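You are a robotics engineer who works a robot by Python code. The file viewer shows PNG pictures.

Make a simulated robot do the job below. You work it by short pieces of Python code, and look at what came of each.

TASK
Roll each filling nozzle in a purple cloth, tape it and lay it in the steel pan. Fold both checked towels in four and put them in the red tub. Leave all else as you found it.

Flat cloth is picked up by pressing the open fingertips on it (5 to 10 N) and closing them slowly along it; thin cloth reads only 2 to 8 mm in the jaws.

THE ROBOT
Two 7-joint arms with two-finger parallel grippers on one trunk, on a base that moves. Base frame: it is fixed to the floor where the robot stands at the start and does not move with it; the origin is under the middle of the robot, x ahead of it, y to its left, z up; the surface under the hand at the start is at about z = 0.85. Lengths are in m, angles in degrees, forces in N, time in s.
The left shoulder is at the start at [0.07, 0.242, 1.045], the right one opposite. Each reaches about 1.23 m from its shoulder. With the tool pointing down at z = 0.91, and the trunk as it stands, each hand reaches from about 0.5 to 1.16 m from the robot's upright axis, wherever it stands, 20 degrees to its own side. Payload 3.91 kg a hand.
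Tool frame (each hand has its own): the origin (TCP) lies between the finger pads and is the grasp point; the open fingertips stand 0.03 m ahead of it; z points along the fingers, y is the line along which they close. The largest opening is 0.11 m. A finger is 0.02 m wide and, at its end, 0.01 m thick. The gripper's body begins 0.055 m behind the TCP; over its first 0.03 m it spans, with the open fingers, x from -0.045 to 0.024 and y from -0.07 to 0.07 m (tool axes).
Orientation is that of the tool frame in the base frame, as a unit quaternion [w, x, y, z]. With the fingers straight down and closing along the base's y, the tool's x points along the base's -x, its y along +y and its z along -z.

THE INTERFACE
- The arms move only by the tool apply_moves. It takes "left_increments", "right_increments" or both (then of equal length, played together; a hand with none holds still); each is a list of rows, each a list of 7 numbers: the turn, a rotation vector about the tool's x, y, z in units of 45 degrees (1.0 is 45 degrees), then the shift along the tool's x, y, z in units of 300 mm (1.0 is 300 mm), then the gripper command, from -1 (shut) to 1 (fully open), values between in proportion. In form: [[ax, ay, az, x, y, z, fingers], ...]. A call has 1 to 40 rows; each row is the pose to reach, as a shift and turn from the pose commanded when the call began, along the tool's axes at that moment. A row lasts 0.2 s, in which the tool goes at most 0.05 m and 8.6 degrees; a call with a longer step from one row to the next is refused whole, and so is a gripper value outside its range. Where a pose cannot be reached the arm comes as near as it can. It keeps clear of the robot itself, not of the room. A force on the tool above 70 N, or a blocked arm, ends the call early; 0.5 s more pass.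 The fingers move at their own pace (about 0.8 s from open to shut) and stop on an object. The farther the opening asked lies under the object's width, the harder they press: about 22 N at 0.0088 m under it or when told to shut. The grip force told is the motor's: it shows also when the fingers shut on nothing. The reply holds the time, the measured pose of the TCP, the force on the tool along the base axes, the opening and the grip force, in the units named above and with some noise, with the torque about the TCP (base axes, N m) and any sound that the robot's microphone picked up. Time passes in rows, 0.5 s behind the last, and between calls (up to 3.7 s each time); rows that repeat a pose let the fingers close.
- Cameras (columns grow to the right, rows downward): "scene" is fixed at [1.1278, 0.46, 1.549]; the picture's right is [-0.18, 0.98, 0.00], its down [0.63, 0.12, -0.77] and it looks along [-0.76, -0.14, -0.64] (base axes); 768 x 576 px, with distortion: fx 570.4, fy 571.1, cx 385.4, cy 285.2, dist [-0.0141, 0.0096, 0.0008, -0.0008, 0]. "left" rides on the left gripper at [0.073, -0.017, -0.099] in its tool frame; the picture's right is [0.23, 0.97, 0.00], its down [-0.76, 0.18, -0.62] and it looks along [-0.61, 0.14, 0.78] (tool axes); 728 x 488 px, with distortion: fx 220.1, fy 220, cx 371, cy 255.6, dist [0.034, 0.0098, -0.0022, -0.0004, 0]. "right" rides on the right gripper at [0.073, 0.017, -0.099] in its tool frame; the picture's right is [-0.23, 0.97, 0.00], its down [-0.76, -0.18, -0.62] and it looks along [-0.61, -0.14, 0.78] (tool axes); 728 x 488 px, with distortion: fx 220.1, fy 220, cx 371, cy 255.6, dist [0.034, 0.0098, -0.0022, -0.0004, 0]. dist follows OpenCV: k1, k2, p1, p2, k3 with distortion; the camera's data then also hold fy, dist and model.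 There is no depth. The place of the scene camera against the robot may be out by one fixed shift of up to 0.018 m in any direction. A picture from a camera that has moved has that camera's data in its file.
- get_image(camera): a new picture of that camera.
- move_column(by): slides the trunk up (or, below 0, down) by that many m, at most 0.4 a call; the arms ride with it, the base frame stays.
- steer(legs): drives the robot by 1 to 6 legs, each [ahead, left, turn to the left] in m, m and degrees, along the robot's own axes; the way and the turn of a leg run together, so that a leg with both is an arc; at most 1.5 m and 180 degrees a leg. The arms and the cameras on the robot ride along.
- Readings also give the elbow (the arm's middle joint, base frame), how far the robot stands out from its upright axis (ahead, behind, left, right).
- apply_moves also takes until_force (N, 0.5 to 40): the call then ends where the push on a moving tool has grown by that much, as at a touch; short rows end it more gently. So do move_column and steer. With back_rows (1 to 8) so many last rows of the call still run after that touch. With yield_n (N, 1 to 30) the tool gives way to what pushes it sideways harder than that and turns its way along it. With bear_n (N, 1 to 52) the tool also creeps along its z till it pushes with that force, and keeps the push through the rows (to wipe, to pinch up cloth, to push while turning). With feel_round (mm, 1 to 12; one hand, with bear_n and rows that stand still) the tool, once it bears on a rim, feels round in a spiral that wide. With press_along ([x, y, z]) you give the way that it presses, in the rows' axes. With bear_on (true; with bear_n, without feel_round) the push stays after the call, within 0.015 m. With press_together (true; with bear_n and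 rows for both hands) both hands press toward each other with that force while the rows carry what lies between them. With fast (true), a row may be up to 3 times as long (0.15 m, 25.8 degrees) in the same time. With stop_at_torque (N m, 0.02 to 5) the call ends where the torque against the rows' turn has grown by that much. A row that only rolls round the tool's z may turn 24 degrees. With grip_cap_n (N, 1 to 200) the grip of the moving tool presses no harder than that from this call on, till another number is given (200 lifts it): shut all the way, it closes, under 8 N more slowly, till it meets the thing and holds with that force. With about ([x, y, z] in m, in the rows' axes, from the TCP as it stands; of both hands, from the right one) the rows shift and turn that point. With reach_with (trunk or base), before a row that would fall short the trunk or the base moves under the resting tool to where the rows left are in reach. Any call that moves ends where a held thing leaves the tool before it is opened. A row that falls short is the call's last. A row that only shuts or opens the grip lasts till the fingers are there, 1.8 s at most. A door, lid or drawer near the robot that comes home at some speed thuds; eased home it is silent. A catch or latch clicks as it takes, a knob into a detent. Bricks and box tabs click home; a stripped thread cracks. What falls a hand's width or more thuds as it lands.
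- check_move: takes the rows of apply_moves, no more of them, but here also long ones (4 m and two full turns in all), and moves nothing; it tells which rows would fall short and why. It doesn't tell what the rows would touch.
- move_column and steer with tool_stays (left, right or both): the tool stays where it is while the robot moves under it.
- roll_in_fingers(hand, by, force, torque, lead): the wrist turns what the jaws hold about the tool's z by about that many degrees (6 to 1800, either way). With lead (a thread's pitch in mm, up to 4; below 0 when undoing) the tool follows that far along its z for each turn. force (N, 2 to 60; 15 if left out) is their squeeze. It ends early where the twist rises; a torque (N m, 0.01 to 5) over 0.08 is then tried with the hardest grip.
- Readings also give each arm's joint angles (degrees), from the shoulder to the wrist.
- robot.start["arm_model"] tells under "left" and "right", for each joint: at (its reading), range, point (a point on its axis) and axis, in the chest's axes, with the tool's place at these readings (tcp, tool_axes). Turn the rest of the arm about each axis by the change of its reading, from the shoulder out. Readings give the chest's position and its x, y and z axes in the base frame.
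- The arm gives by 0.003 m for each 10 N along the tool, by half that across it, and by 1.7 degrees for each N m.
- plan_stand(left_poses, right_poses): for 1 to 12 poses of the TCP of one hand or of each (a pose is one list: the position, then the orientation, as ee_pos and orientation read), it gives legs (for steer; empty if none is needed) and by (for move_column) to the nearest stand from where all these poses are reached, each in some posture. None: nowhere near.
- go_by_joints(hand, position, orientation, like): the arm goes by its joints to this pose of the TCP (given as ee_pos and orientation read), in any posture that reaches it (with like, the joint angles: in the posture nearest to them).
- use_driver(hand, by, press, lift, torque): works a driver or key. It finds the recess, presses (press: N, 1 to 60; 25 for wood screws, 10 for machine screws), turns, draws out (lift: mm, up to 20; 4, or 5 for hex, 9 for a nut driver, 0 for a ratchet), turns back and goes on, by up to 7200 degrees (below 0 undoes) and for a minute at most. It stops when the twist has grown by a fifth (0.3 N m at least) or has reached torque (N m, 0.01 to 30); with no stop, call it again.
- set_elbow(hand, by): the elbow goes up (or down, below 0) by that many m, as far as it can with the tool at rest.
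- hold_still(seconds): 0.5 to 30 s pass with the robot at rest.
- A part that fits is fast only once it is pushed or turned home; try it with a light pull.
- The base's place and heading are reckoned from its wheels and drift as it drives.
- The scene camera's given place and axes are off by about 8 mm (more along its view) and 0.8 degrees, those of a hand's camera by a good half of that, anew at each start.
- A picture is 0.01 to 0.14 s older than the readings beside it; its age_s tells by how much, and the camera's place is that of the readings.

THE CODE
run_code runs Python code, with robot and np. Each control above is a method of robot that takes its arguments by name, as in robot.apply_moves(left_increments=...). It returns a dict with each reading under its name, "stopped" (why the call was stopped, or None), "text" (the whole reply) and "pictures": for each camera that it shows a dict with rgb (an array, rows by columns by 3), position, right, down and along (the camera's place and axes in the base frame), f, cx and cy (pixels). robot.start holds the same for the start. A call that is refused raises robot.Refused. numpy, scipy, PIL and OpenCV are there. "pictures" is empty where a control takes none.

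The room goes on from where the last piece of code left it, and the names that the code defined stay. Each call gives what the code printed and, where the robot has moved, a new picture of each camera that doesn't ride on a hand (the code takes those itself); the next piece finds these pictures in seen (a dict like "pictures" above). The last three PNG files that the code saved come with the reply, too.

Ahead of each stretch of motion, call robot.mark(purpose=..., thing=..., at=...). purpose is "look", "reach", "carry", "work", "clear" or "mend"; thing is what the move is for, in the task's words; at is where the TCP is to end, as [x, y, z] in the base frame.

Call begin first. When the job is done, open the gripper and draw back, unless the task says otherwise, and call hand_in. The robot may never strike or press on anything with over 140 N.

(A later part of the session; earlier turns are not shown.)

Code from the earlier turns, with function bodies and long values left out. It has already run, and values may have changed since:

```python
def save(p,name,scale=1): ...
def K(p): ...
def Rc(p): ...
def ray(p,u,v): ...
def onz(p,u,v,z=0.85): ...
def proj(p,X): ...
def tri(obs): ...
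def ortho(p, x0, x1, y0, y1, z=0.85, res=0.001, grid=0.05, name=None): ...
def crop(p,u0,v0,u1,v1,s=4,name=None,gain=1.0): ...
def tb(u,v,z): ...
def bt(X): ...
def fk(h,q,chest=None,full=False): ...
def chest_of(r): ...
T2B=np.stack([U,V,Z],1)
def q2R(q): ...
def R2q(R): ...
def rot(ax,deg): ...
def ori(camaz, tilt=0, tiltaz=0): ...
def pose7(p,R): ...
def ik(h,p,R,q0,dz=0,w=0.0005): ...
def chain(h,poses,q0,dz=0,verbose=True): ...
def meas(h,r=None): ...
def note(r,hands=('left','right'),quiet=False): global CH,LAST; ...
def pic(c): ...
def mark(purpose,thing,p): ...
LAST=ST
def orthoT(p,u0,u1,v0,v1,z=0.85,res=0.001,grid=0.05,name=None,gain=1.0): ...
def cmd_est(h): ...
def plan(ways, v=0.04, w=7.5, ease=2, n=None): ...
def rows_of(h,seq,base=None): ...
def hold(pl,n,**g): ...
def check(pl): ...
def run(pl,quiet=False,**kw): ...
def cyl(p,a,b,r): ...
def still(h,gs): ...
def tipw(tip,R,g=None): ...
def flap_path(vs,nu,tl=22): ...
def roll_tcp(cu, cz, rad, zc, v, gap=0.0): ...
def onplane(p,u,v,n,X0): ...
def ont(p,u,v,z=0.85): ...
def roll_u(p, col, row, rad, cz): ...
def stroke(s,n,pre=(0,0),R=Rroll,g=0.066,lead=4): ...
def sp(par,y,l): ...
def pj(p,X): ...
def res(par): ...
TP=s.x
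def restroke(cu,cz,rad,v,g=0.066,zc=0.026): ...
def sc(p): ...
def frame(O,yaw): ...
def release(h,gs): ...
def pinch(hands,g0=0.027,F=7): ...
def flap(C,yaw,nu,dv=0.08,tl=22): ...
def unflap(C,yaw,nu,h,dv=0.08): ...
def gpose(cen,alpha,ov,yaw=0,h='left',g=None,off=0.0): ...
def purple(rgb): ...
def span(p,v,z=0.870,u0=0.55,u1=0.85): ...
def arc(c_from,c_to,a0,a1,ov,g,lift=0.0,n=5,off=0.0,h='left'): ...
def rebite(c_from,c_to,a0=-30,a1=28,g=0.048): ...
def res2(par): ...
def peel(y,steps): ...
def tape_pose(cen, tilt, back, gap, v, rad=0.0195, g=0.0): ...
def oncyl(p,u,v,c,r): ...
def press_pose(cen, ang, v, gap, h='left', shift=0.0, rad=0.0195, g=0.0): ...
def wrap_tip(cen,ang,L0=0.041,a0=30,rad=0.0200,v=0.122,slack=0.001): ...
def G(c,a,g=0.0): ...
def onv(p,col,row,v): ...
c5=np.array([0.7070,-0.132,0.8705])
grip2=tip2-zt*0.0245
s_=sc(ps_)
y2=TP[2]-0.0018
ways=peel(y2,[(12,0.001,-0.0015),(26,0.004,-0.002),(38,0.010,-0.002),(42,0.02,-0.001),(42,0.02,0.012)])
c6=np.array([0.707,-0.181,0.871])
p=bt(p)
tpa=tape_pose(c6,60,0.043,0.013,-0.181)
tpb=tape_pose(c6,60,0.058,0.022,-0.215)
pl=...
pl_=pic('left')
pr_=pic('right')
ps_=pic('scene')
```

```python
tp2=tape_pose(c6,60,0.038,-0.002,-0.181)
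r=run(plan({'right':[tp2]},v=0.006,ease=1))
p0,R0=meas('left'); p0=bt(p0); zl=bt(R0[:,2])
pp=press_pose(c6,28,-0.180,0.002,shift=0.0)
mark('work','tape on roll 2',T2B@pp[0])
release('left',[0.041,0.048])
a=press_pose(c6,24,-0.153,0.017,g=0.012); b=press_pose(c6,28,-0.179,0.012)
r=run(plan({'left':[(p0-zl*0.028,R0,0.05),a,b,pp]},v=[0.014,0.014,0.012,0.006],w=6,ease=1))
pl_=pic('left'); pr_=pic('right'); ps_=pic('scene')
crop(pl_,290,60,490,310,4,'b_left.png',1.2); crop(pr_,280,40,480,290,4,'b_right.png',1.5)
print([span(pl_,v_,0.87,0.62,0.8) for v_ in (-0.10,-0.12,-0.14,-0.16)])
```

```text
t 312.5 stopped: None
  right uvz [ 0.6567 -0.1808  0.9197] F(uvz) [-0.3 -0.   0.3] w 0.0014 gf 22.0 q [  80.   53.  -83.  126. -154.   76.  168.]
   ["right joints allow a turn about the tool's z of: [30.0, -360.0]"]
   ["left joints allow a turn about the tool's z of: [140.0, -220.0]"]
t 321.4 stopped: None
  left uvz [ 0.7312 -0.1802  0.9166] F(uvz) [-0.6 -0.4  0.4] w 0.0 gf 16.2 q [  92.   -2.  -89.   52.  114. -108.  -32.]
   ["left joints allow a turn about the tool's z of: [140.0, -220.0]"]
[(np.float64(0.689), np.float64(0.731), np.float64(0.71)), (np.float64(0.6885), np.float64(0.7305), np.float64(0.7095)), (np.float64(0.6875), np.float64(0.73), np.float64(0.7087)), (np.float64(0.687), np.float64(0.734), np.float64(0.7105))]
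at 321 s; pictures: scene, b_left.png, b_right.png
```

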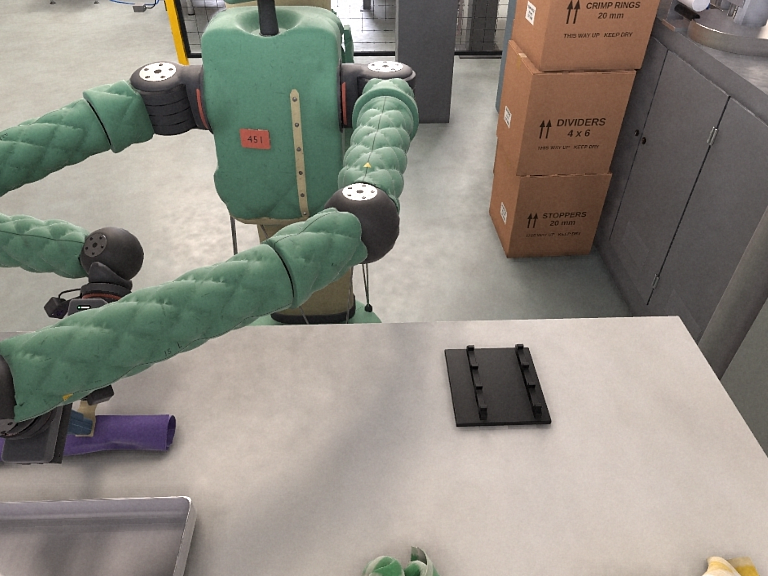

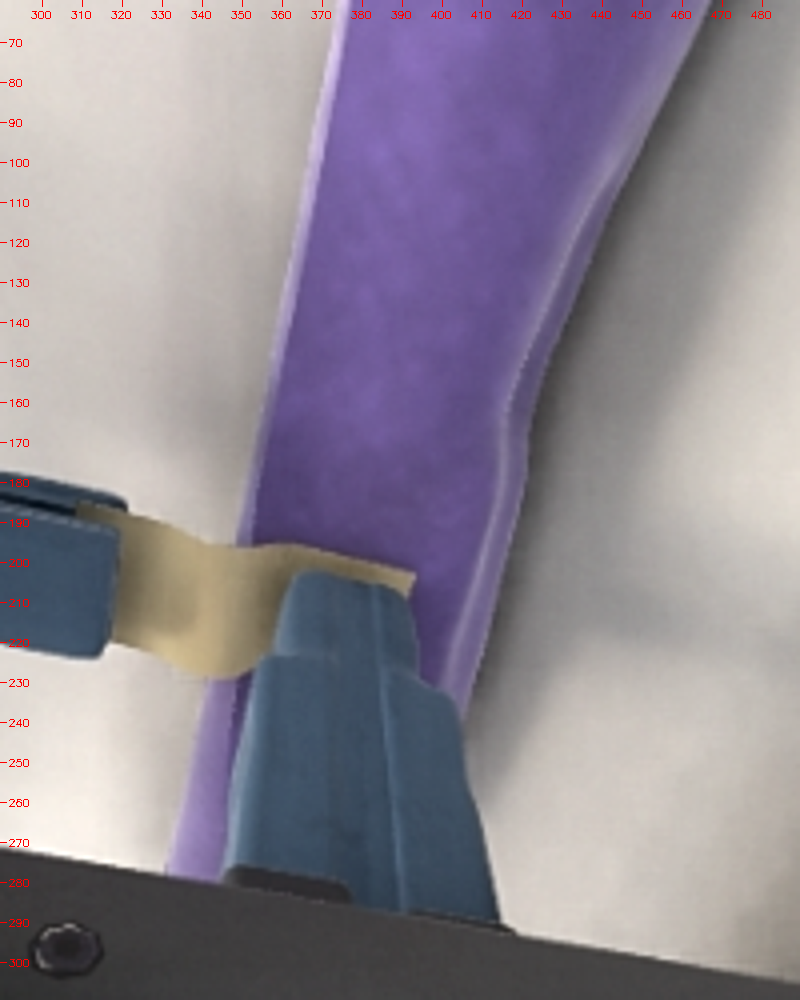

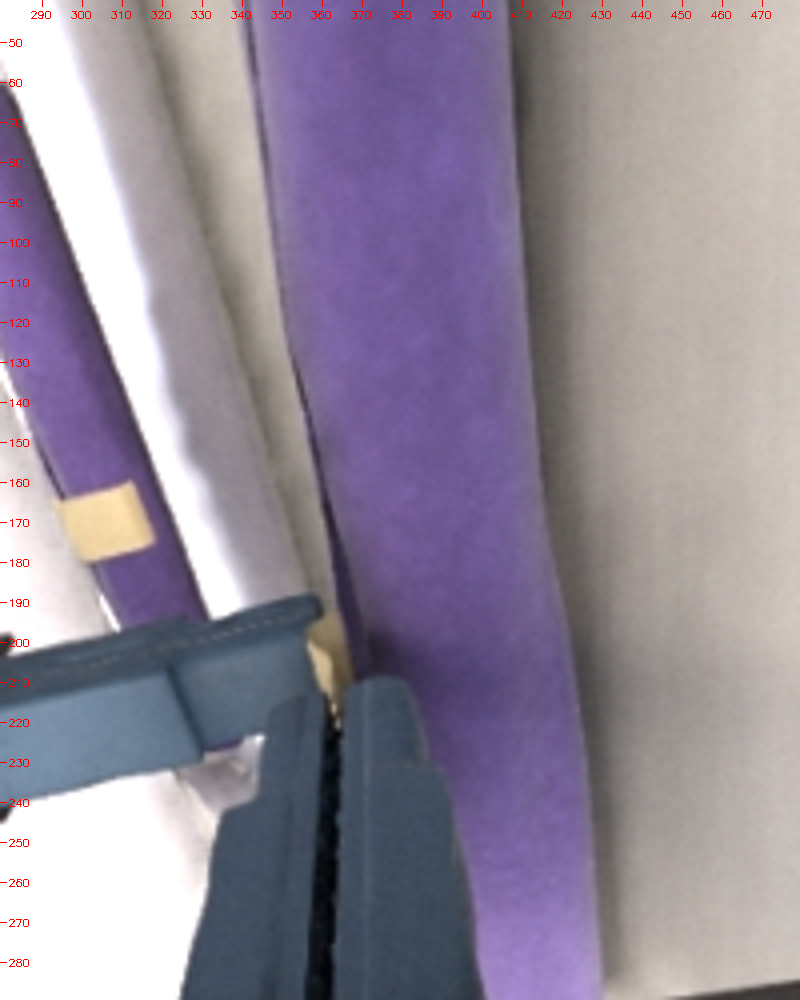

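```python
r=run({'left':still('left',[0,0,0,0,0])},bear_n=6)
pL,RL=meas('left'); pL=bt(pL); zL=bt(RL[:,2])
pR,RR=meas('right'); pR=bt(pR); zR=bt(RR[:,2])
up=(pL-zL*0.008,RL,0.0)
r=run(plan({'left':[up,up,up],'right':[(pR,RR,0),(pR+[-0.009,0,-0.003],RR,0),(pR+[-0.018,0,-0.009],RR,0)]},v=0.005,ease=1))
pl_=pic('left'); pr_=pic('right'); ps_=pic('scene')
crop(pl_,270,60,470,310,4,'b_left.png',1.2); crop(pr_,280,40,480,290,4,'b_right.png',1.5); crop(ps_,0,360,220,520,4,'b_scene.png',1.2)
print([span(pl_,v_,0.87,0.62,0.8) for v_ in (-0.10,-0.12,-0.14,-0.16)])
```

```text
t 322.5 stopped: None
  left uvz [ 0.7279 -0.1798  0.9104] F(uvz) [ 0.9 -0.9  5.7] w 0.0 gf 16.0 q [  92.   -1.  -89.   53.  114. -108.  -32.]
   ["left joints allow a turn about the tool's z of: [140.0, -220.0]"]
t 324.7 stopped: None
  left uvz [ 0.7315 -0.18    0.916 ] F(uvz) [-0.6 -0.6 -0.1] w 0.0 gf 15.9 q [  92.   -2.  -88.   52.  114. -108.  -32.]
  right uvz [ 0.639  -0.1815  0.9101] F(uvz) [-0.2 -0.1  0.2] w 0.0014 gf 21.9 q [  76.   54.  -79.  128. -156.   78.  167.]
   ["left joints allow a turn about the tool's z of: [140.0, -220.0]", "right joints allow a turn about the tool's z of: [30.0, -360.0]"]
[(np.float64(0.682), np.float64(0.729), np.float64(0.7055)), (np.float64(0.681), np.float64(0.7285), np.float64(0.7047)), (np.float64(0.679), np.float64(0.7285), np.float64(0.7037)), (np.float64(0.6775), np.float64(0.729), np.float64(0.7032))]
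at 325 s; pictures: scene, b_left.png, b_right.png, b_scene.png
```

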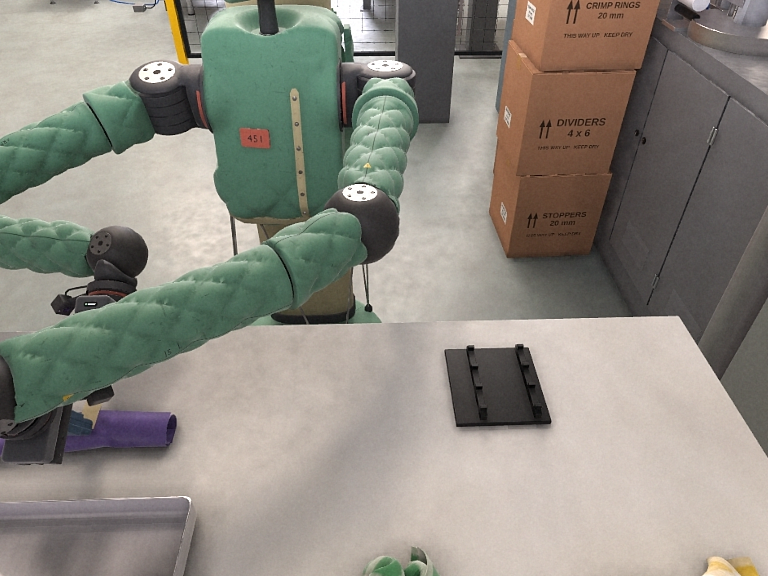

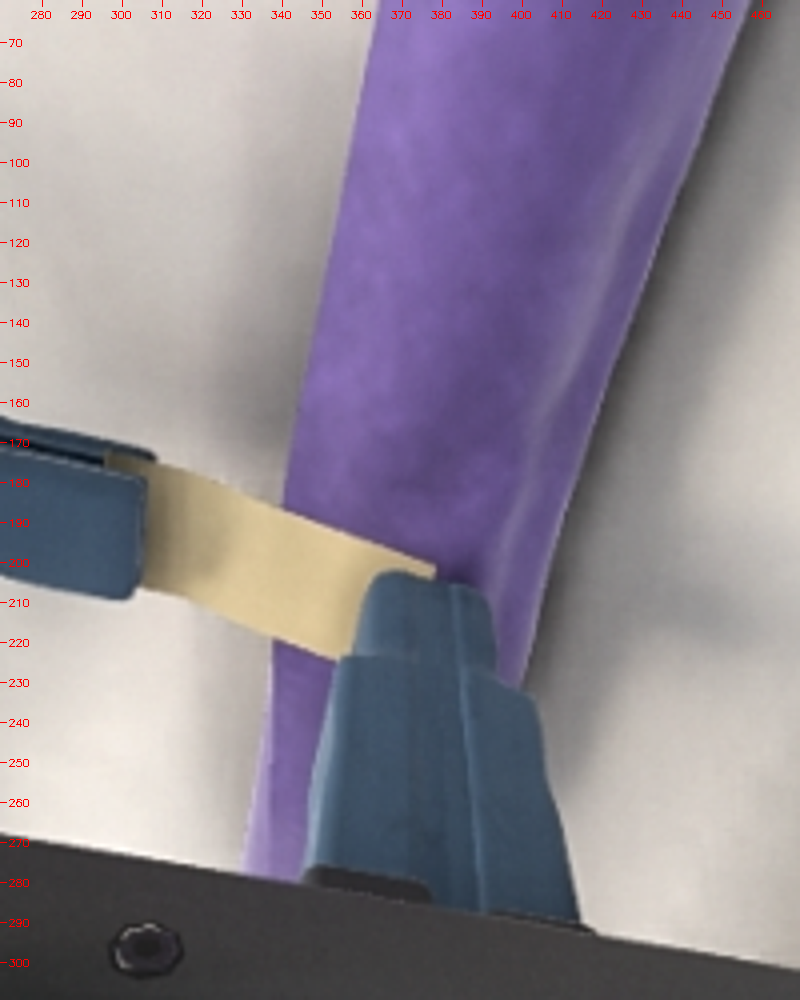

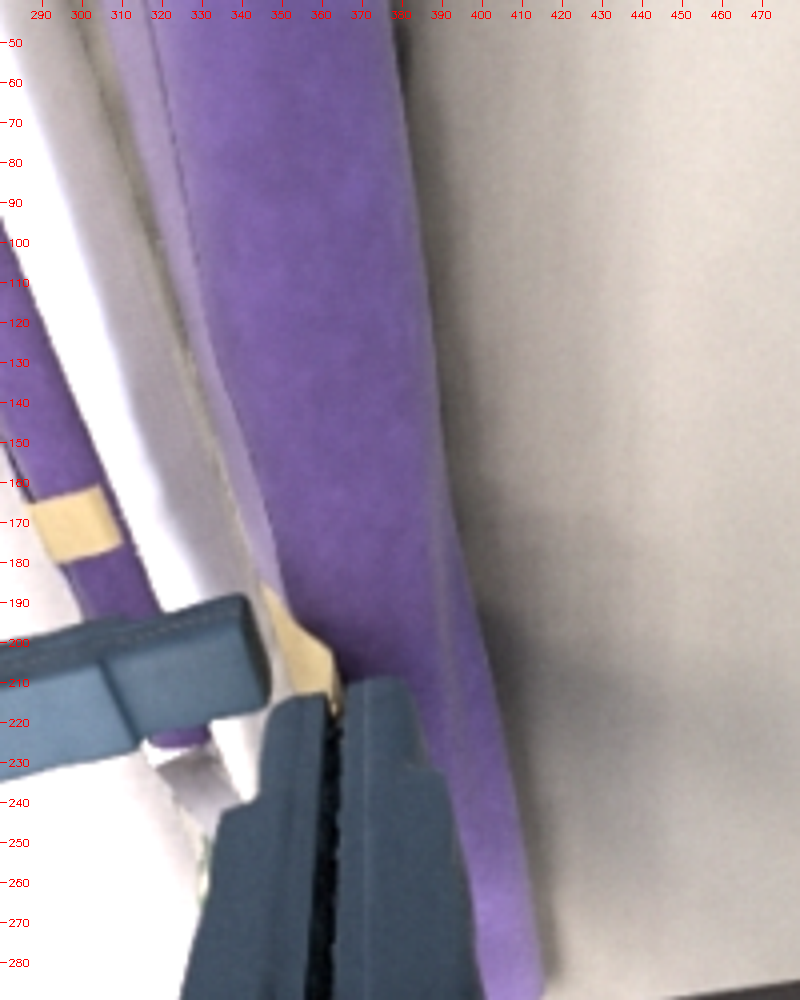

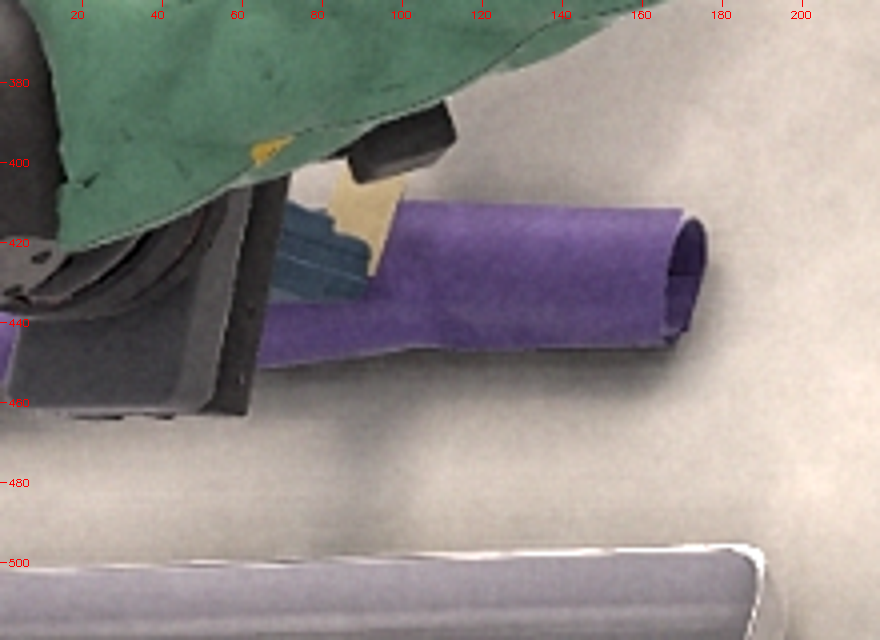

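```python
def tang_u(p,col,row,rad,cz,side):
    # centre u of a roll (axis along V, height cz) from a point of its outline; side=-1: the outline is on the robot's side
    d=bt(ray(p,col,row)); o=bt(p['position']); n=np.array([d[2],0,-d[0]]); n/=np.linalg.norm(n)
    if n[0]*side<0: n=-n
    cu=o[0]+(-rad-(cz-o[2])*n[2])/n[0]
    t=((np.array([cu,0,cz])-o)[[0,2]]@d[[0,2]])/(d[[0,2]]@d[[0,2]])
    return round(cu,4),round(o[1]+t*d[1],3)
print([tang_u(pr_,c_,r_,0.019,0.870,-1) for c_,r_ in [(378,50),(385,100),(390,150),(400,195),(410,250),(415,283)]])
print([tang_u(pr_,c_,r_,0.019,0.870,1) for c_,r_ in [(307,50),(322,110),(337,160)]])
# tape tip and seam
print(bt(tri([(pl_,378.3,200.5),(sc(ps_),93.3,428.5)])[0]) if isinstance(tri([(pl_,378.3,200.5),(sc(ps_),93.3,428.5)]),tuple) else bt(tri([(pl_,378.3,200.5),(sc(ps_),93.3,428.5)])))
print(ont(pl_,378.3,200.5,0.888), ont(pl_,340,187,0.892))
crop(pr_,330,130,430,260,8,'b_right.png',1.7); save(pr_,'a_right.png',2)
```

```text
[(np.float64(0.6988), np.float64(-0.264)), (np.float64(0.6993), np.float64(-0.242)), (np.float64(0.7028), np.float64(-0.212)), (np.float64(0.6989), np.float64(-0.179)), (np.float64(0.6967), np.float64(-0.124)), (np.float64(0.697), np.float64(-0.078))]
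[(np.float64(0.6984), np.float64(-0.272)), (np.float64(0.7046), np.float64(-0.246)), (np.float64(0.7061), np.float64(-0.215))]
[ 0.7184 -0.1678  0.8894]
[ 0.7167 -0.1627  0.888 ] [ 0.6905 -0.1631  0.892 ]
at 325 s; pictures: b_right.png, a_right.png
```

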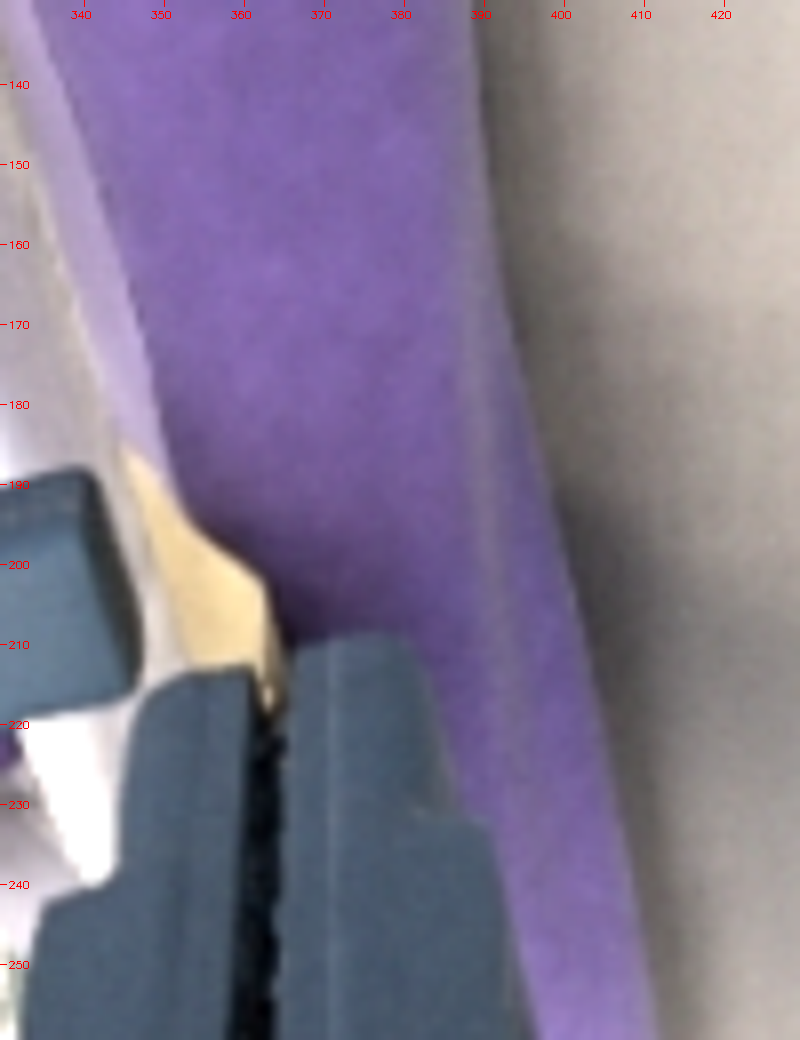

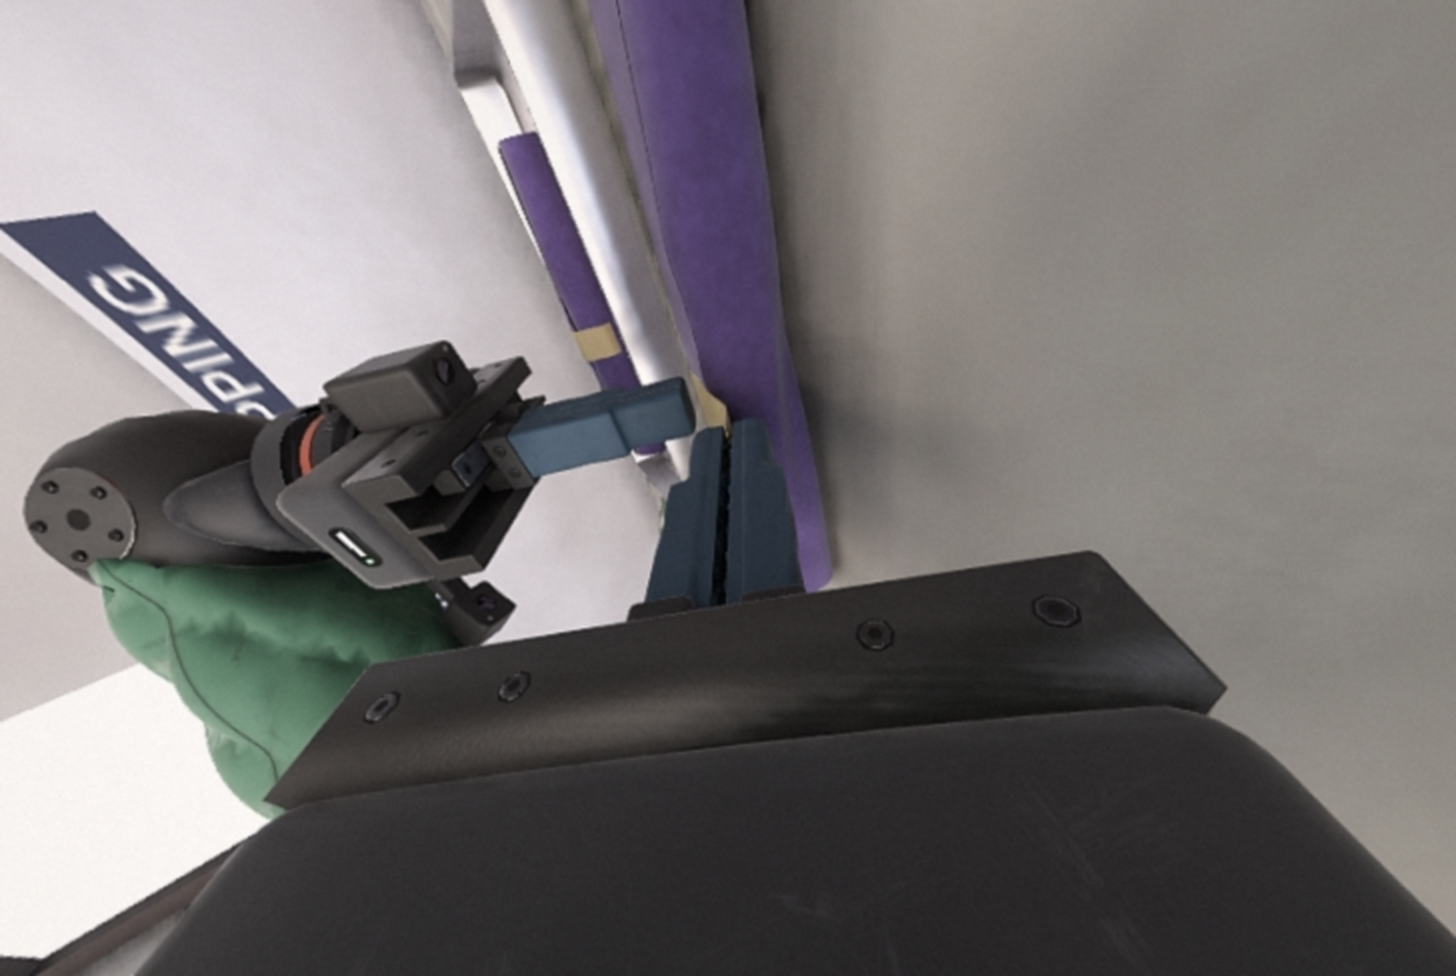

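```python
c6=np.array([0.7030,-0.180,0.871])
pp=press_pose(c6,20,-0.180,0.001)
mark('work','tape on roll 2',T2B@pp[0])
r=run(plan({'left':[press_pose(c6,22,-0.180,0.006),pp]},v=0.006,w=4,ease=1))
r=run({'left':still('left',[0,0,0,0])},bear_n=6,bear_on=True)
pR,RR=meas('right'); pR=bt(pR); zR=bt(RR[:,2]); nR=-bt(RR[:,1]); nR=nR if nR[2]>0 else -nR
release('right',[0.012,0.014])
pr60=press_pose(c6,-60,-0.180,0.002,h='right',shift=-0.002); Rr=pr60[1]
du=c6[0]-0.715
ways=[(pR-zR*0.014+nR*0.002,RR,0.015),tipw((0.655,-0.18,0.914),Rr,0.012),tipw((0.682+du,-0.18,0.914),Rr,0.0),tipw((0.692+du,-0.18,0.904),Rr,0),tipw((0.6935+du,-0.18,0.889),Rr,0),pr60]
r=run(plan({'right':ways},v=0.009,ease=1))
pl_=pic('left'); pr_=pic('right')
crop(pl_,280,150,440,310,6,'b_left.png',1.2); crop(pr_,300,130,460,290,6,'b_right.png',1.6)
note(r,('left',));
```

```text
t 326.0 stopped: None
  left uvz [ 0.7206 -0.1803  0.9184] F(uvz) [-0.9 -0.4  0.1] w 0.0 gf 16.2 q [  93.    2.  -89.   60.  109. -102.  -29.]
   ["left joints allow a turn about the tool's z of: [140.0, -210.0]"]
t 327.2 stopped: None
  left uvz [ 0.7175 -0.1801  0.9137] F(uvz) [-0.1 -0.8  5.1] w 0.0 gf 16.1 q [  93.    2.  -89.   61.  109. -102.  -28.]
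   ["left joints allow a turn about the tool's z of: [140.0, -210.0]"]
   ["right joints allow a turn about the tool's z of: [30.0, -360.0]"]
t 331.0 stopped: None
  right uvz [ 0.657  -0.1802  0.8957] F(uvz) [-0.7  0.1  1. ] w 0.0 gf 17.5 q [  75.   53.  -79.  126. -156.   77.  167.]
   ["right joints allow a turn about the tool's z of: [30.0, -360.0]"]
t 331.0 stopped: None
  left uvz [ 0.717  -0.1799  0.9128] F(uvz) [-0.  -0.6  5.7] w 0.0 gf 16.3 q [  93.    2.  -89.   61.  109. -102.  -28.]
at 331 s; pictures: scene, b_left.png, b_right.png
```

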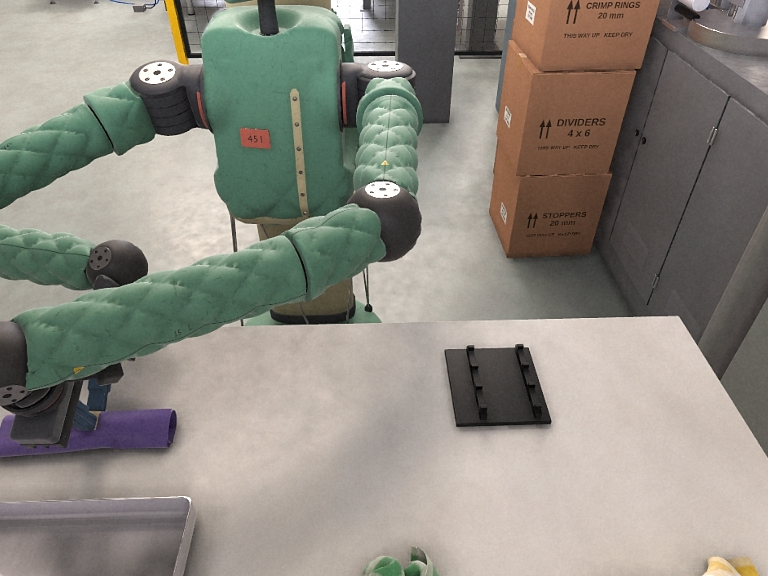

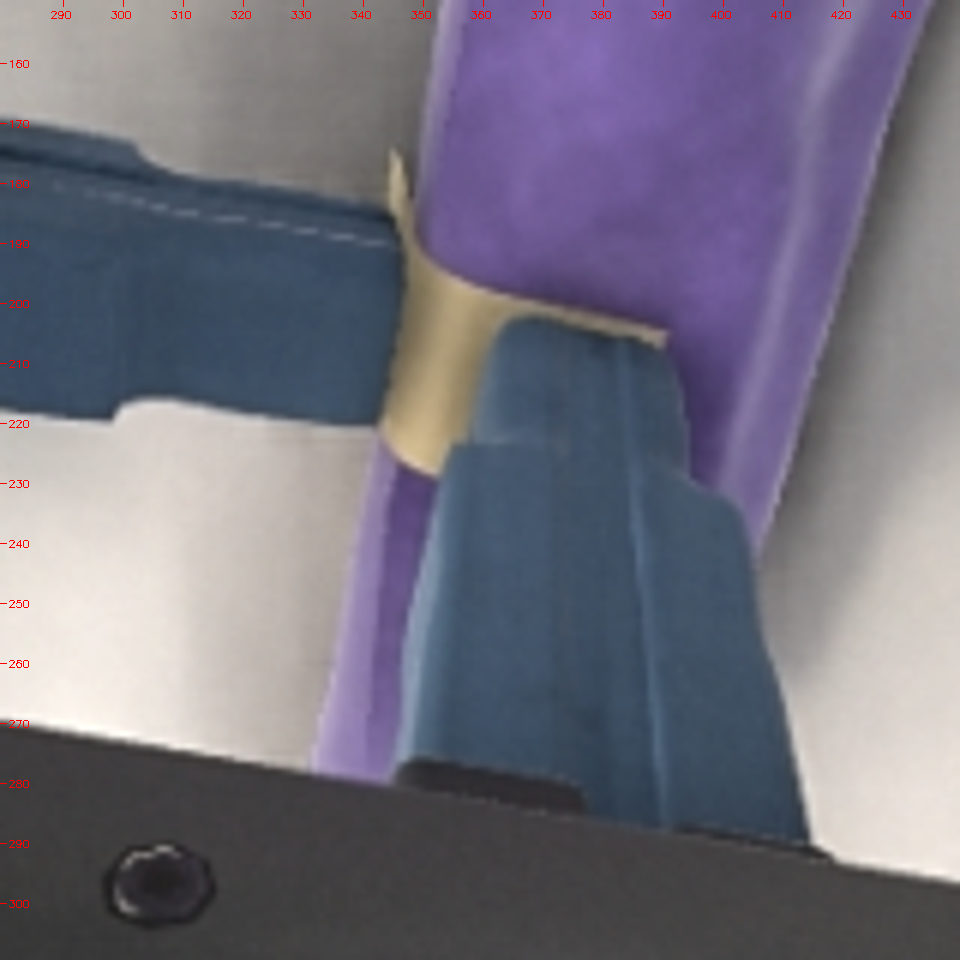

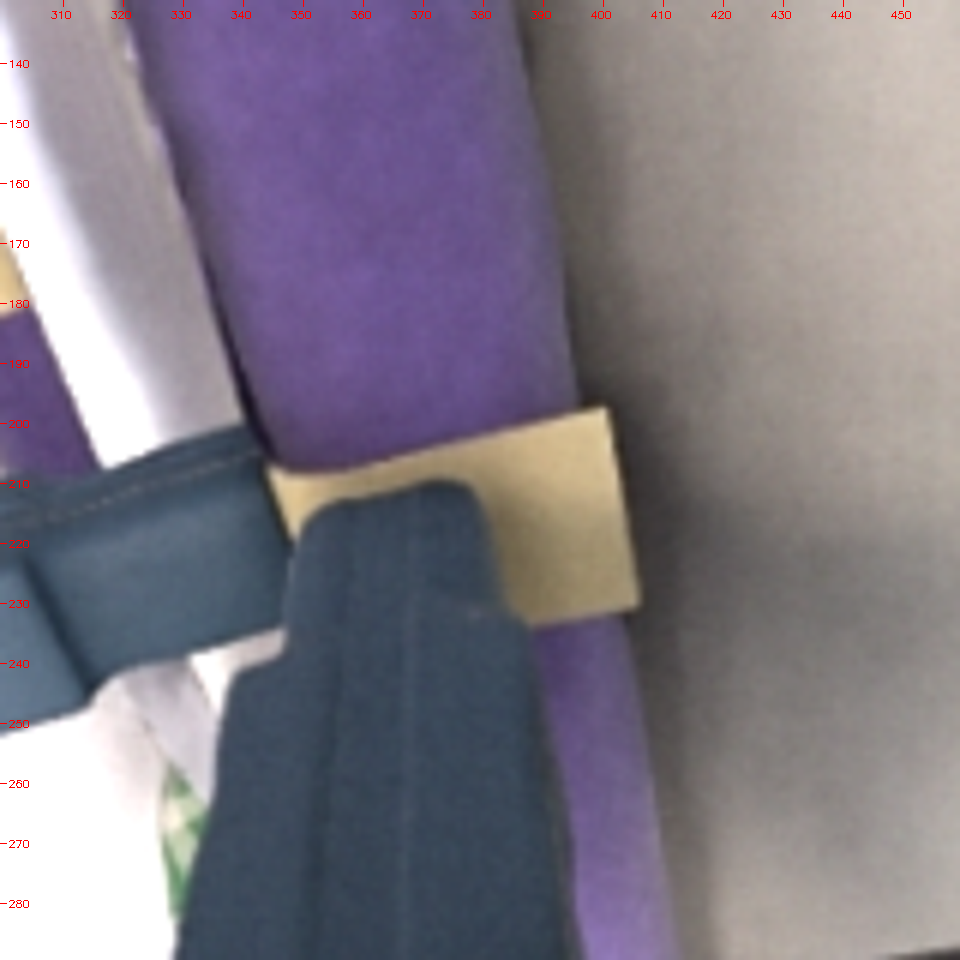

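```python
r=run({'right':still('right',[0,0,0,0,0])},bear_n=4.5)
pR,RR=meas('right'); pR=bt(pR); zR=bt(RR[:,2])
pL,RL=meas('left'); pL=bt(pL); zL=bt(RL[:,2])
mark('clear','tape on roll 2',tb(0.56,-0.36,0.96))
r=run(plan({'right':[(pR-zR*0.012,RR,0.0),(pR-zR*0.04+[0,-0.05,0.0],ori(-90,50,0),0.01)]},v=[0.01,0.025],ease=1),quiet=True)
pr_=pic('right'); crop(pr_,300,160,460,320,6,'b_right.png',1.6)
c7=np.array([0.7025,-0.180,0.8705])
gl=gpose(c7,16,0.008,g=0.056); zg=bt(gl[1][:,2])
mark('reach','roll 2',T2B@gl[0])
pl=plan({'left':[(pL-zL*0.009,RL,0.0),(np.array([0.708,-0.18,0.932]),ori(90,-5,0),0.03),(gl[0]-zg*0.028,gl[1],0.056)],
         'right':[((0.61,-0.27,0.93),ori(-90,40,0),0.015),((0.58,-0.33,0.95),ori(-90,22,0),0.02),((0.56,-0.36,0.96),ori(-90,8,0),0.027)]},v=0.03,w=7,ease=2)
r=run(pl)
pl_=pic('left'); ps_=pic('scene')
crop(pl_,280,100,480,300,5,'b_left.png',1.2); crop(ps_,0,360,220,520,4,'b_scene.png',1.2)
print([span(pl_,v_,0.87,0.62,0.8) for v_ in (-0.10,-0.12,-0.14,-0.16,-0.21)])
```

```text
t 332.4 stopped: None
  right uvz [ 0.6576 -0.1801  0.8957] F(uvz) [-3.1 -0.2  2.3] w 0.0 gf 17.4 q [  75.   53.  -79.  126. -156.   76.  167.]
   ["right joints allow a turn about the tool's z of: [30.0, -360.0]"]
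   ["right joints allow a turn about the tool's z of: [50.0, -360.0]"]
t 336.2 stopped: None
  left uvz [ 0.6882 -0.1802  0.9175] F(uvz) [-0.2  0.6 -0.4] w 0.0557 gf 0.0 q [ 99.   9. -95.  87.  83. -83. -12.]
  right uvz [ 0.5606 -0.3604  0.9593] F(uvz) [0.2 0.3 0.2] w 0.0263 gf 0.0 q [ 85.  67. -72. 118. -92.  97. 140.]
   ["left joints allow a turn about the tool's z of: [160.0, -200.0]", "right joints allow a turn about the tool's z of: [30.0, -310.0]"]
[(np.float64(0.681), np.float64(0.72), np.float64(0.7005)), (np.float64(0.6805), np.float64(0.721), np.float64(0.7007)), (np.float64(0.6805), np.float64(0.722), np.float64(0.7012)), (np.float64(0.68), np.float64(0.727), np.float64(0.7035)), (np.float64(0.6825), np.float64(0.7295), np.float64(0.706))]
at 336 s; pictures: scene, b_right.png, b_left.png, b_scene.png
```

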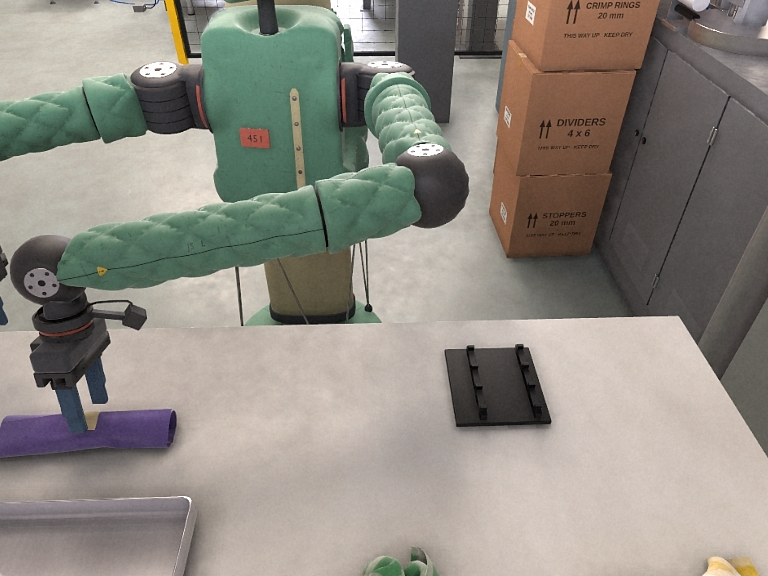

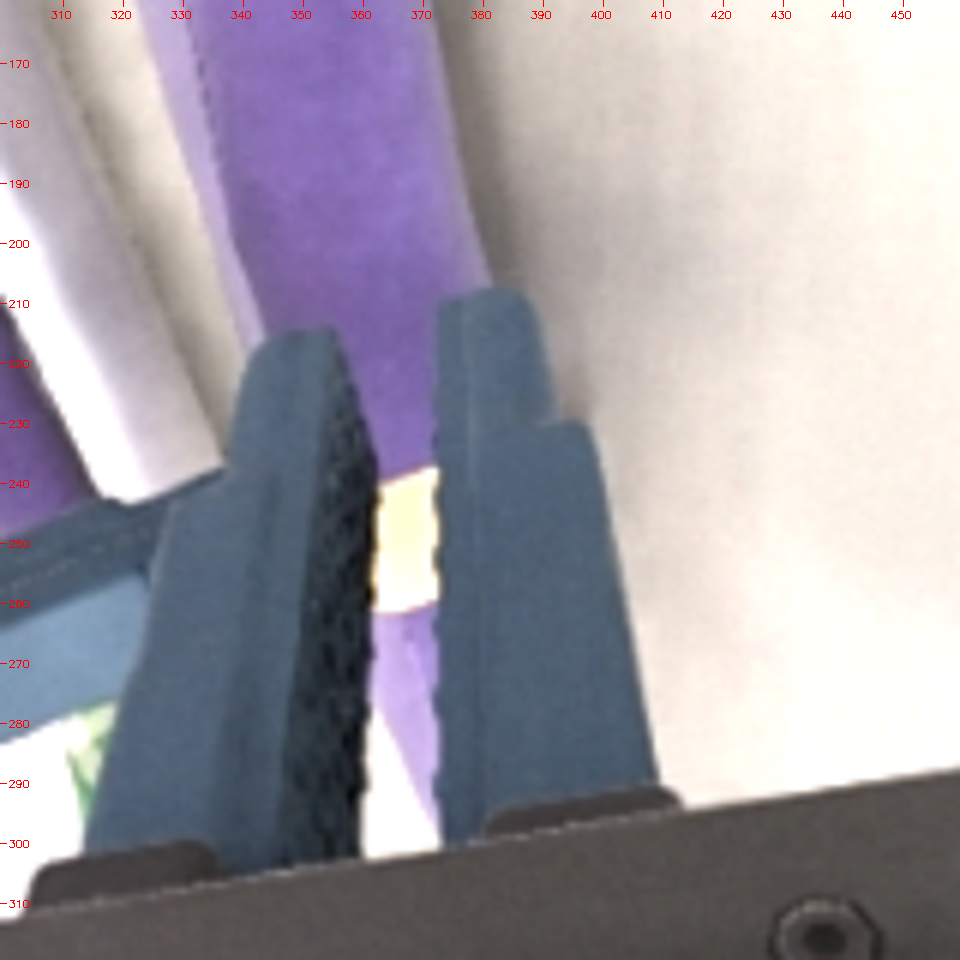

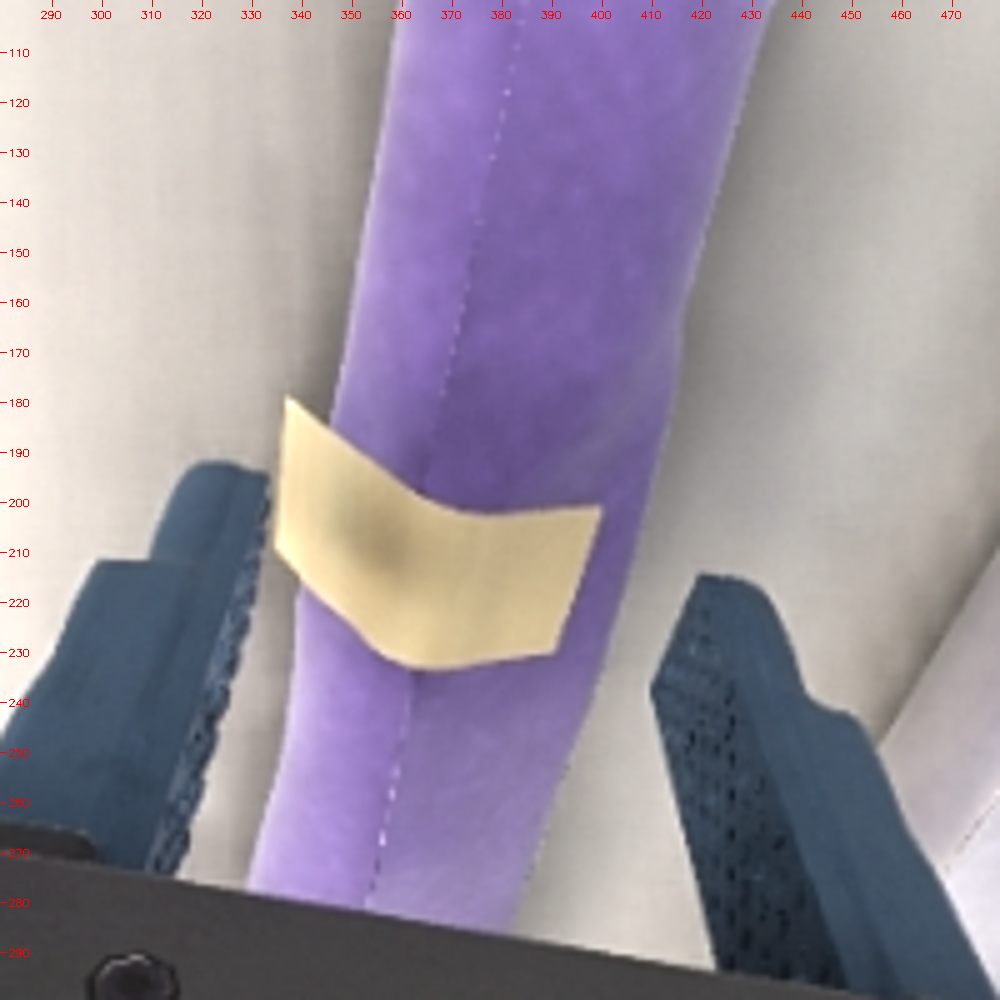

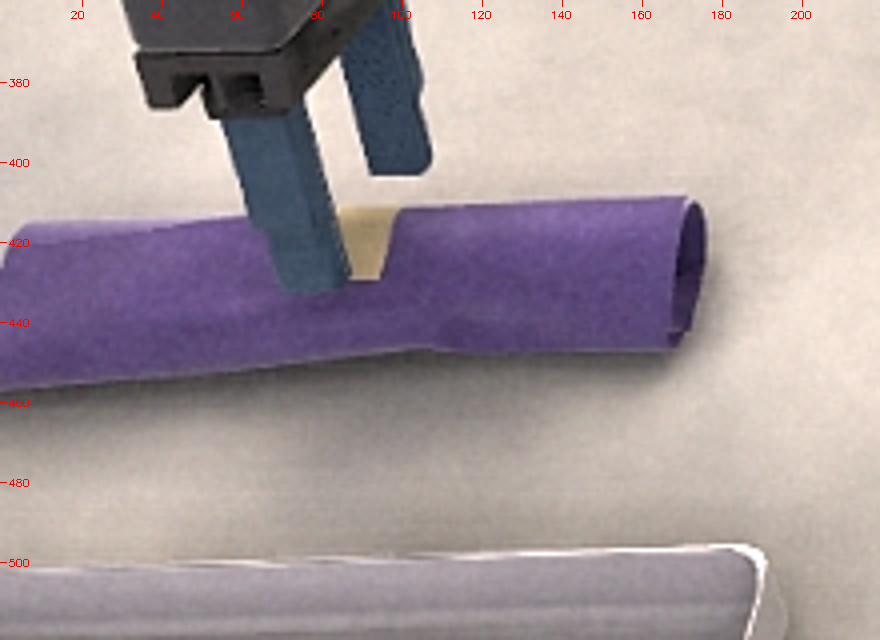

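```python
c7=np.array([0.7008,-0.180,0.8705])
gl=gpose(c7,24,0.006,g=0.047); zg=bt(gl[1][:,2])
pl=plan({'left':[(gl[0]-zg*0.018,gl[1],0.048),gl]},v=0.008,w=5,ease=1)
hold(pl,1,left=0.040); hold(pl,3,left=0.0)
r=run(pl)
pl_=pic('left'); crop(pl_,280,100,480,300,5,'b_left.png',1.2)
if 0.033<LAST['left_grip_width']<0.041:
    end=G((0.884,-0.170,0.883),14)
    mark('carry','roll 2',T2B@(end[0]-[0,0,0.01]))
    pl=plan({'left':[G((0.705,-0.179,0.90),24),G((0.76,-0.176,0.94),22),G((0.86,-0.171,0.94),16),G((0.884,-0.170,0.91),14),end]},v=[0.015,0.03,0.035,0.025,0.014],ease=2)
    r=run(pl)
    pl_=pic('left'); save(pl_,'a_left.png',2); pr_=pic('right'); crop(pr_,0,220,240,420,4,'b_right.png',1.3)
```

```text
t 338.5 stopped: None
  left uvz [ 0.6918 -0.1803  0.8923] F(uvz) [-0.1  0.5 -0.2] w 0.037 gf 21.8 q [ 99.   9. -99.  90.  74. -79.  -7.]
   ["left joints allow a turn about the tool's z of: [160.0, -210.0]"]
t 341.6 stopped: None
  left uvz [ 0.8786 -0.1704  0.9075] F(uvz) [ 0.1  0.5 -2.6] w 0.0364 gf 22.2 q [ 96.  -2. -95.  50.  86. -80. -38.]
   ["left joints allow a turn about the tool's z of: [130.0, -210.0]"]
at 342 s; pictures: scene, b_left.png, a_left.png, b_right.png
```

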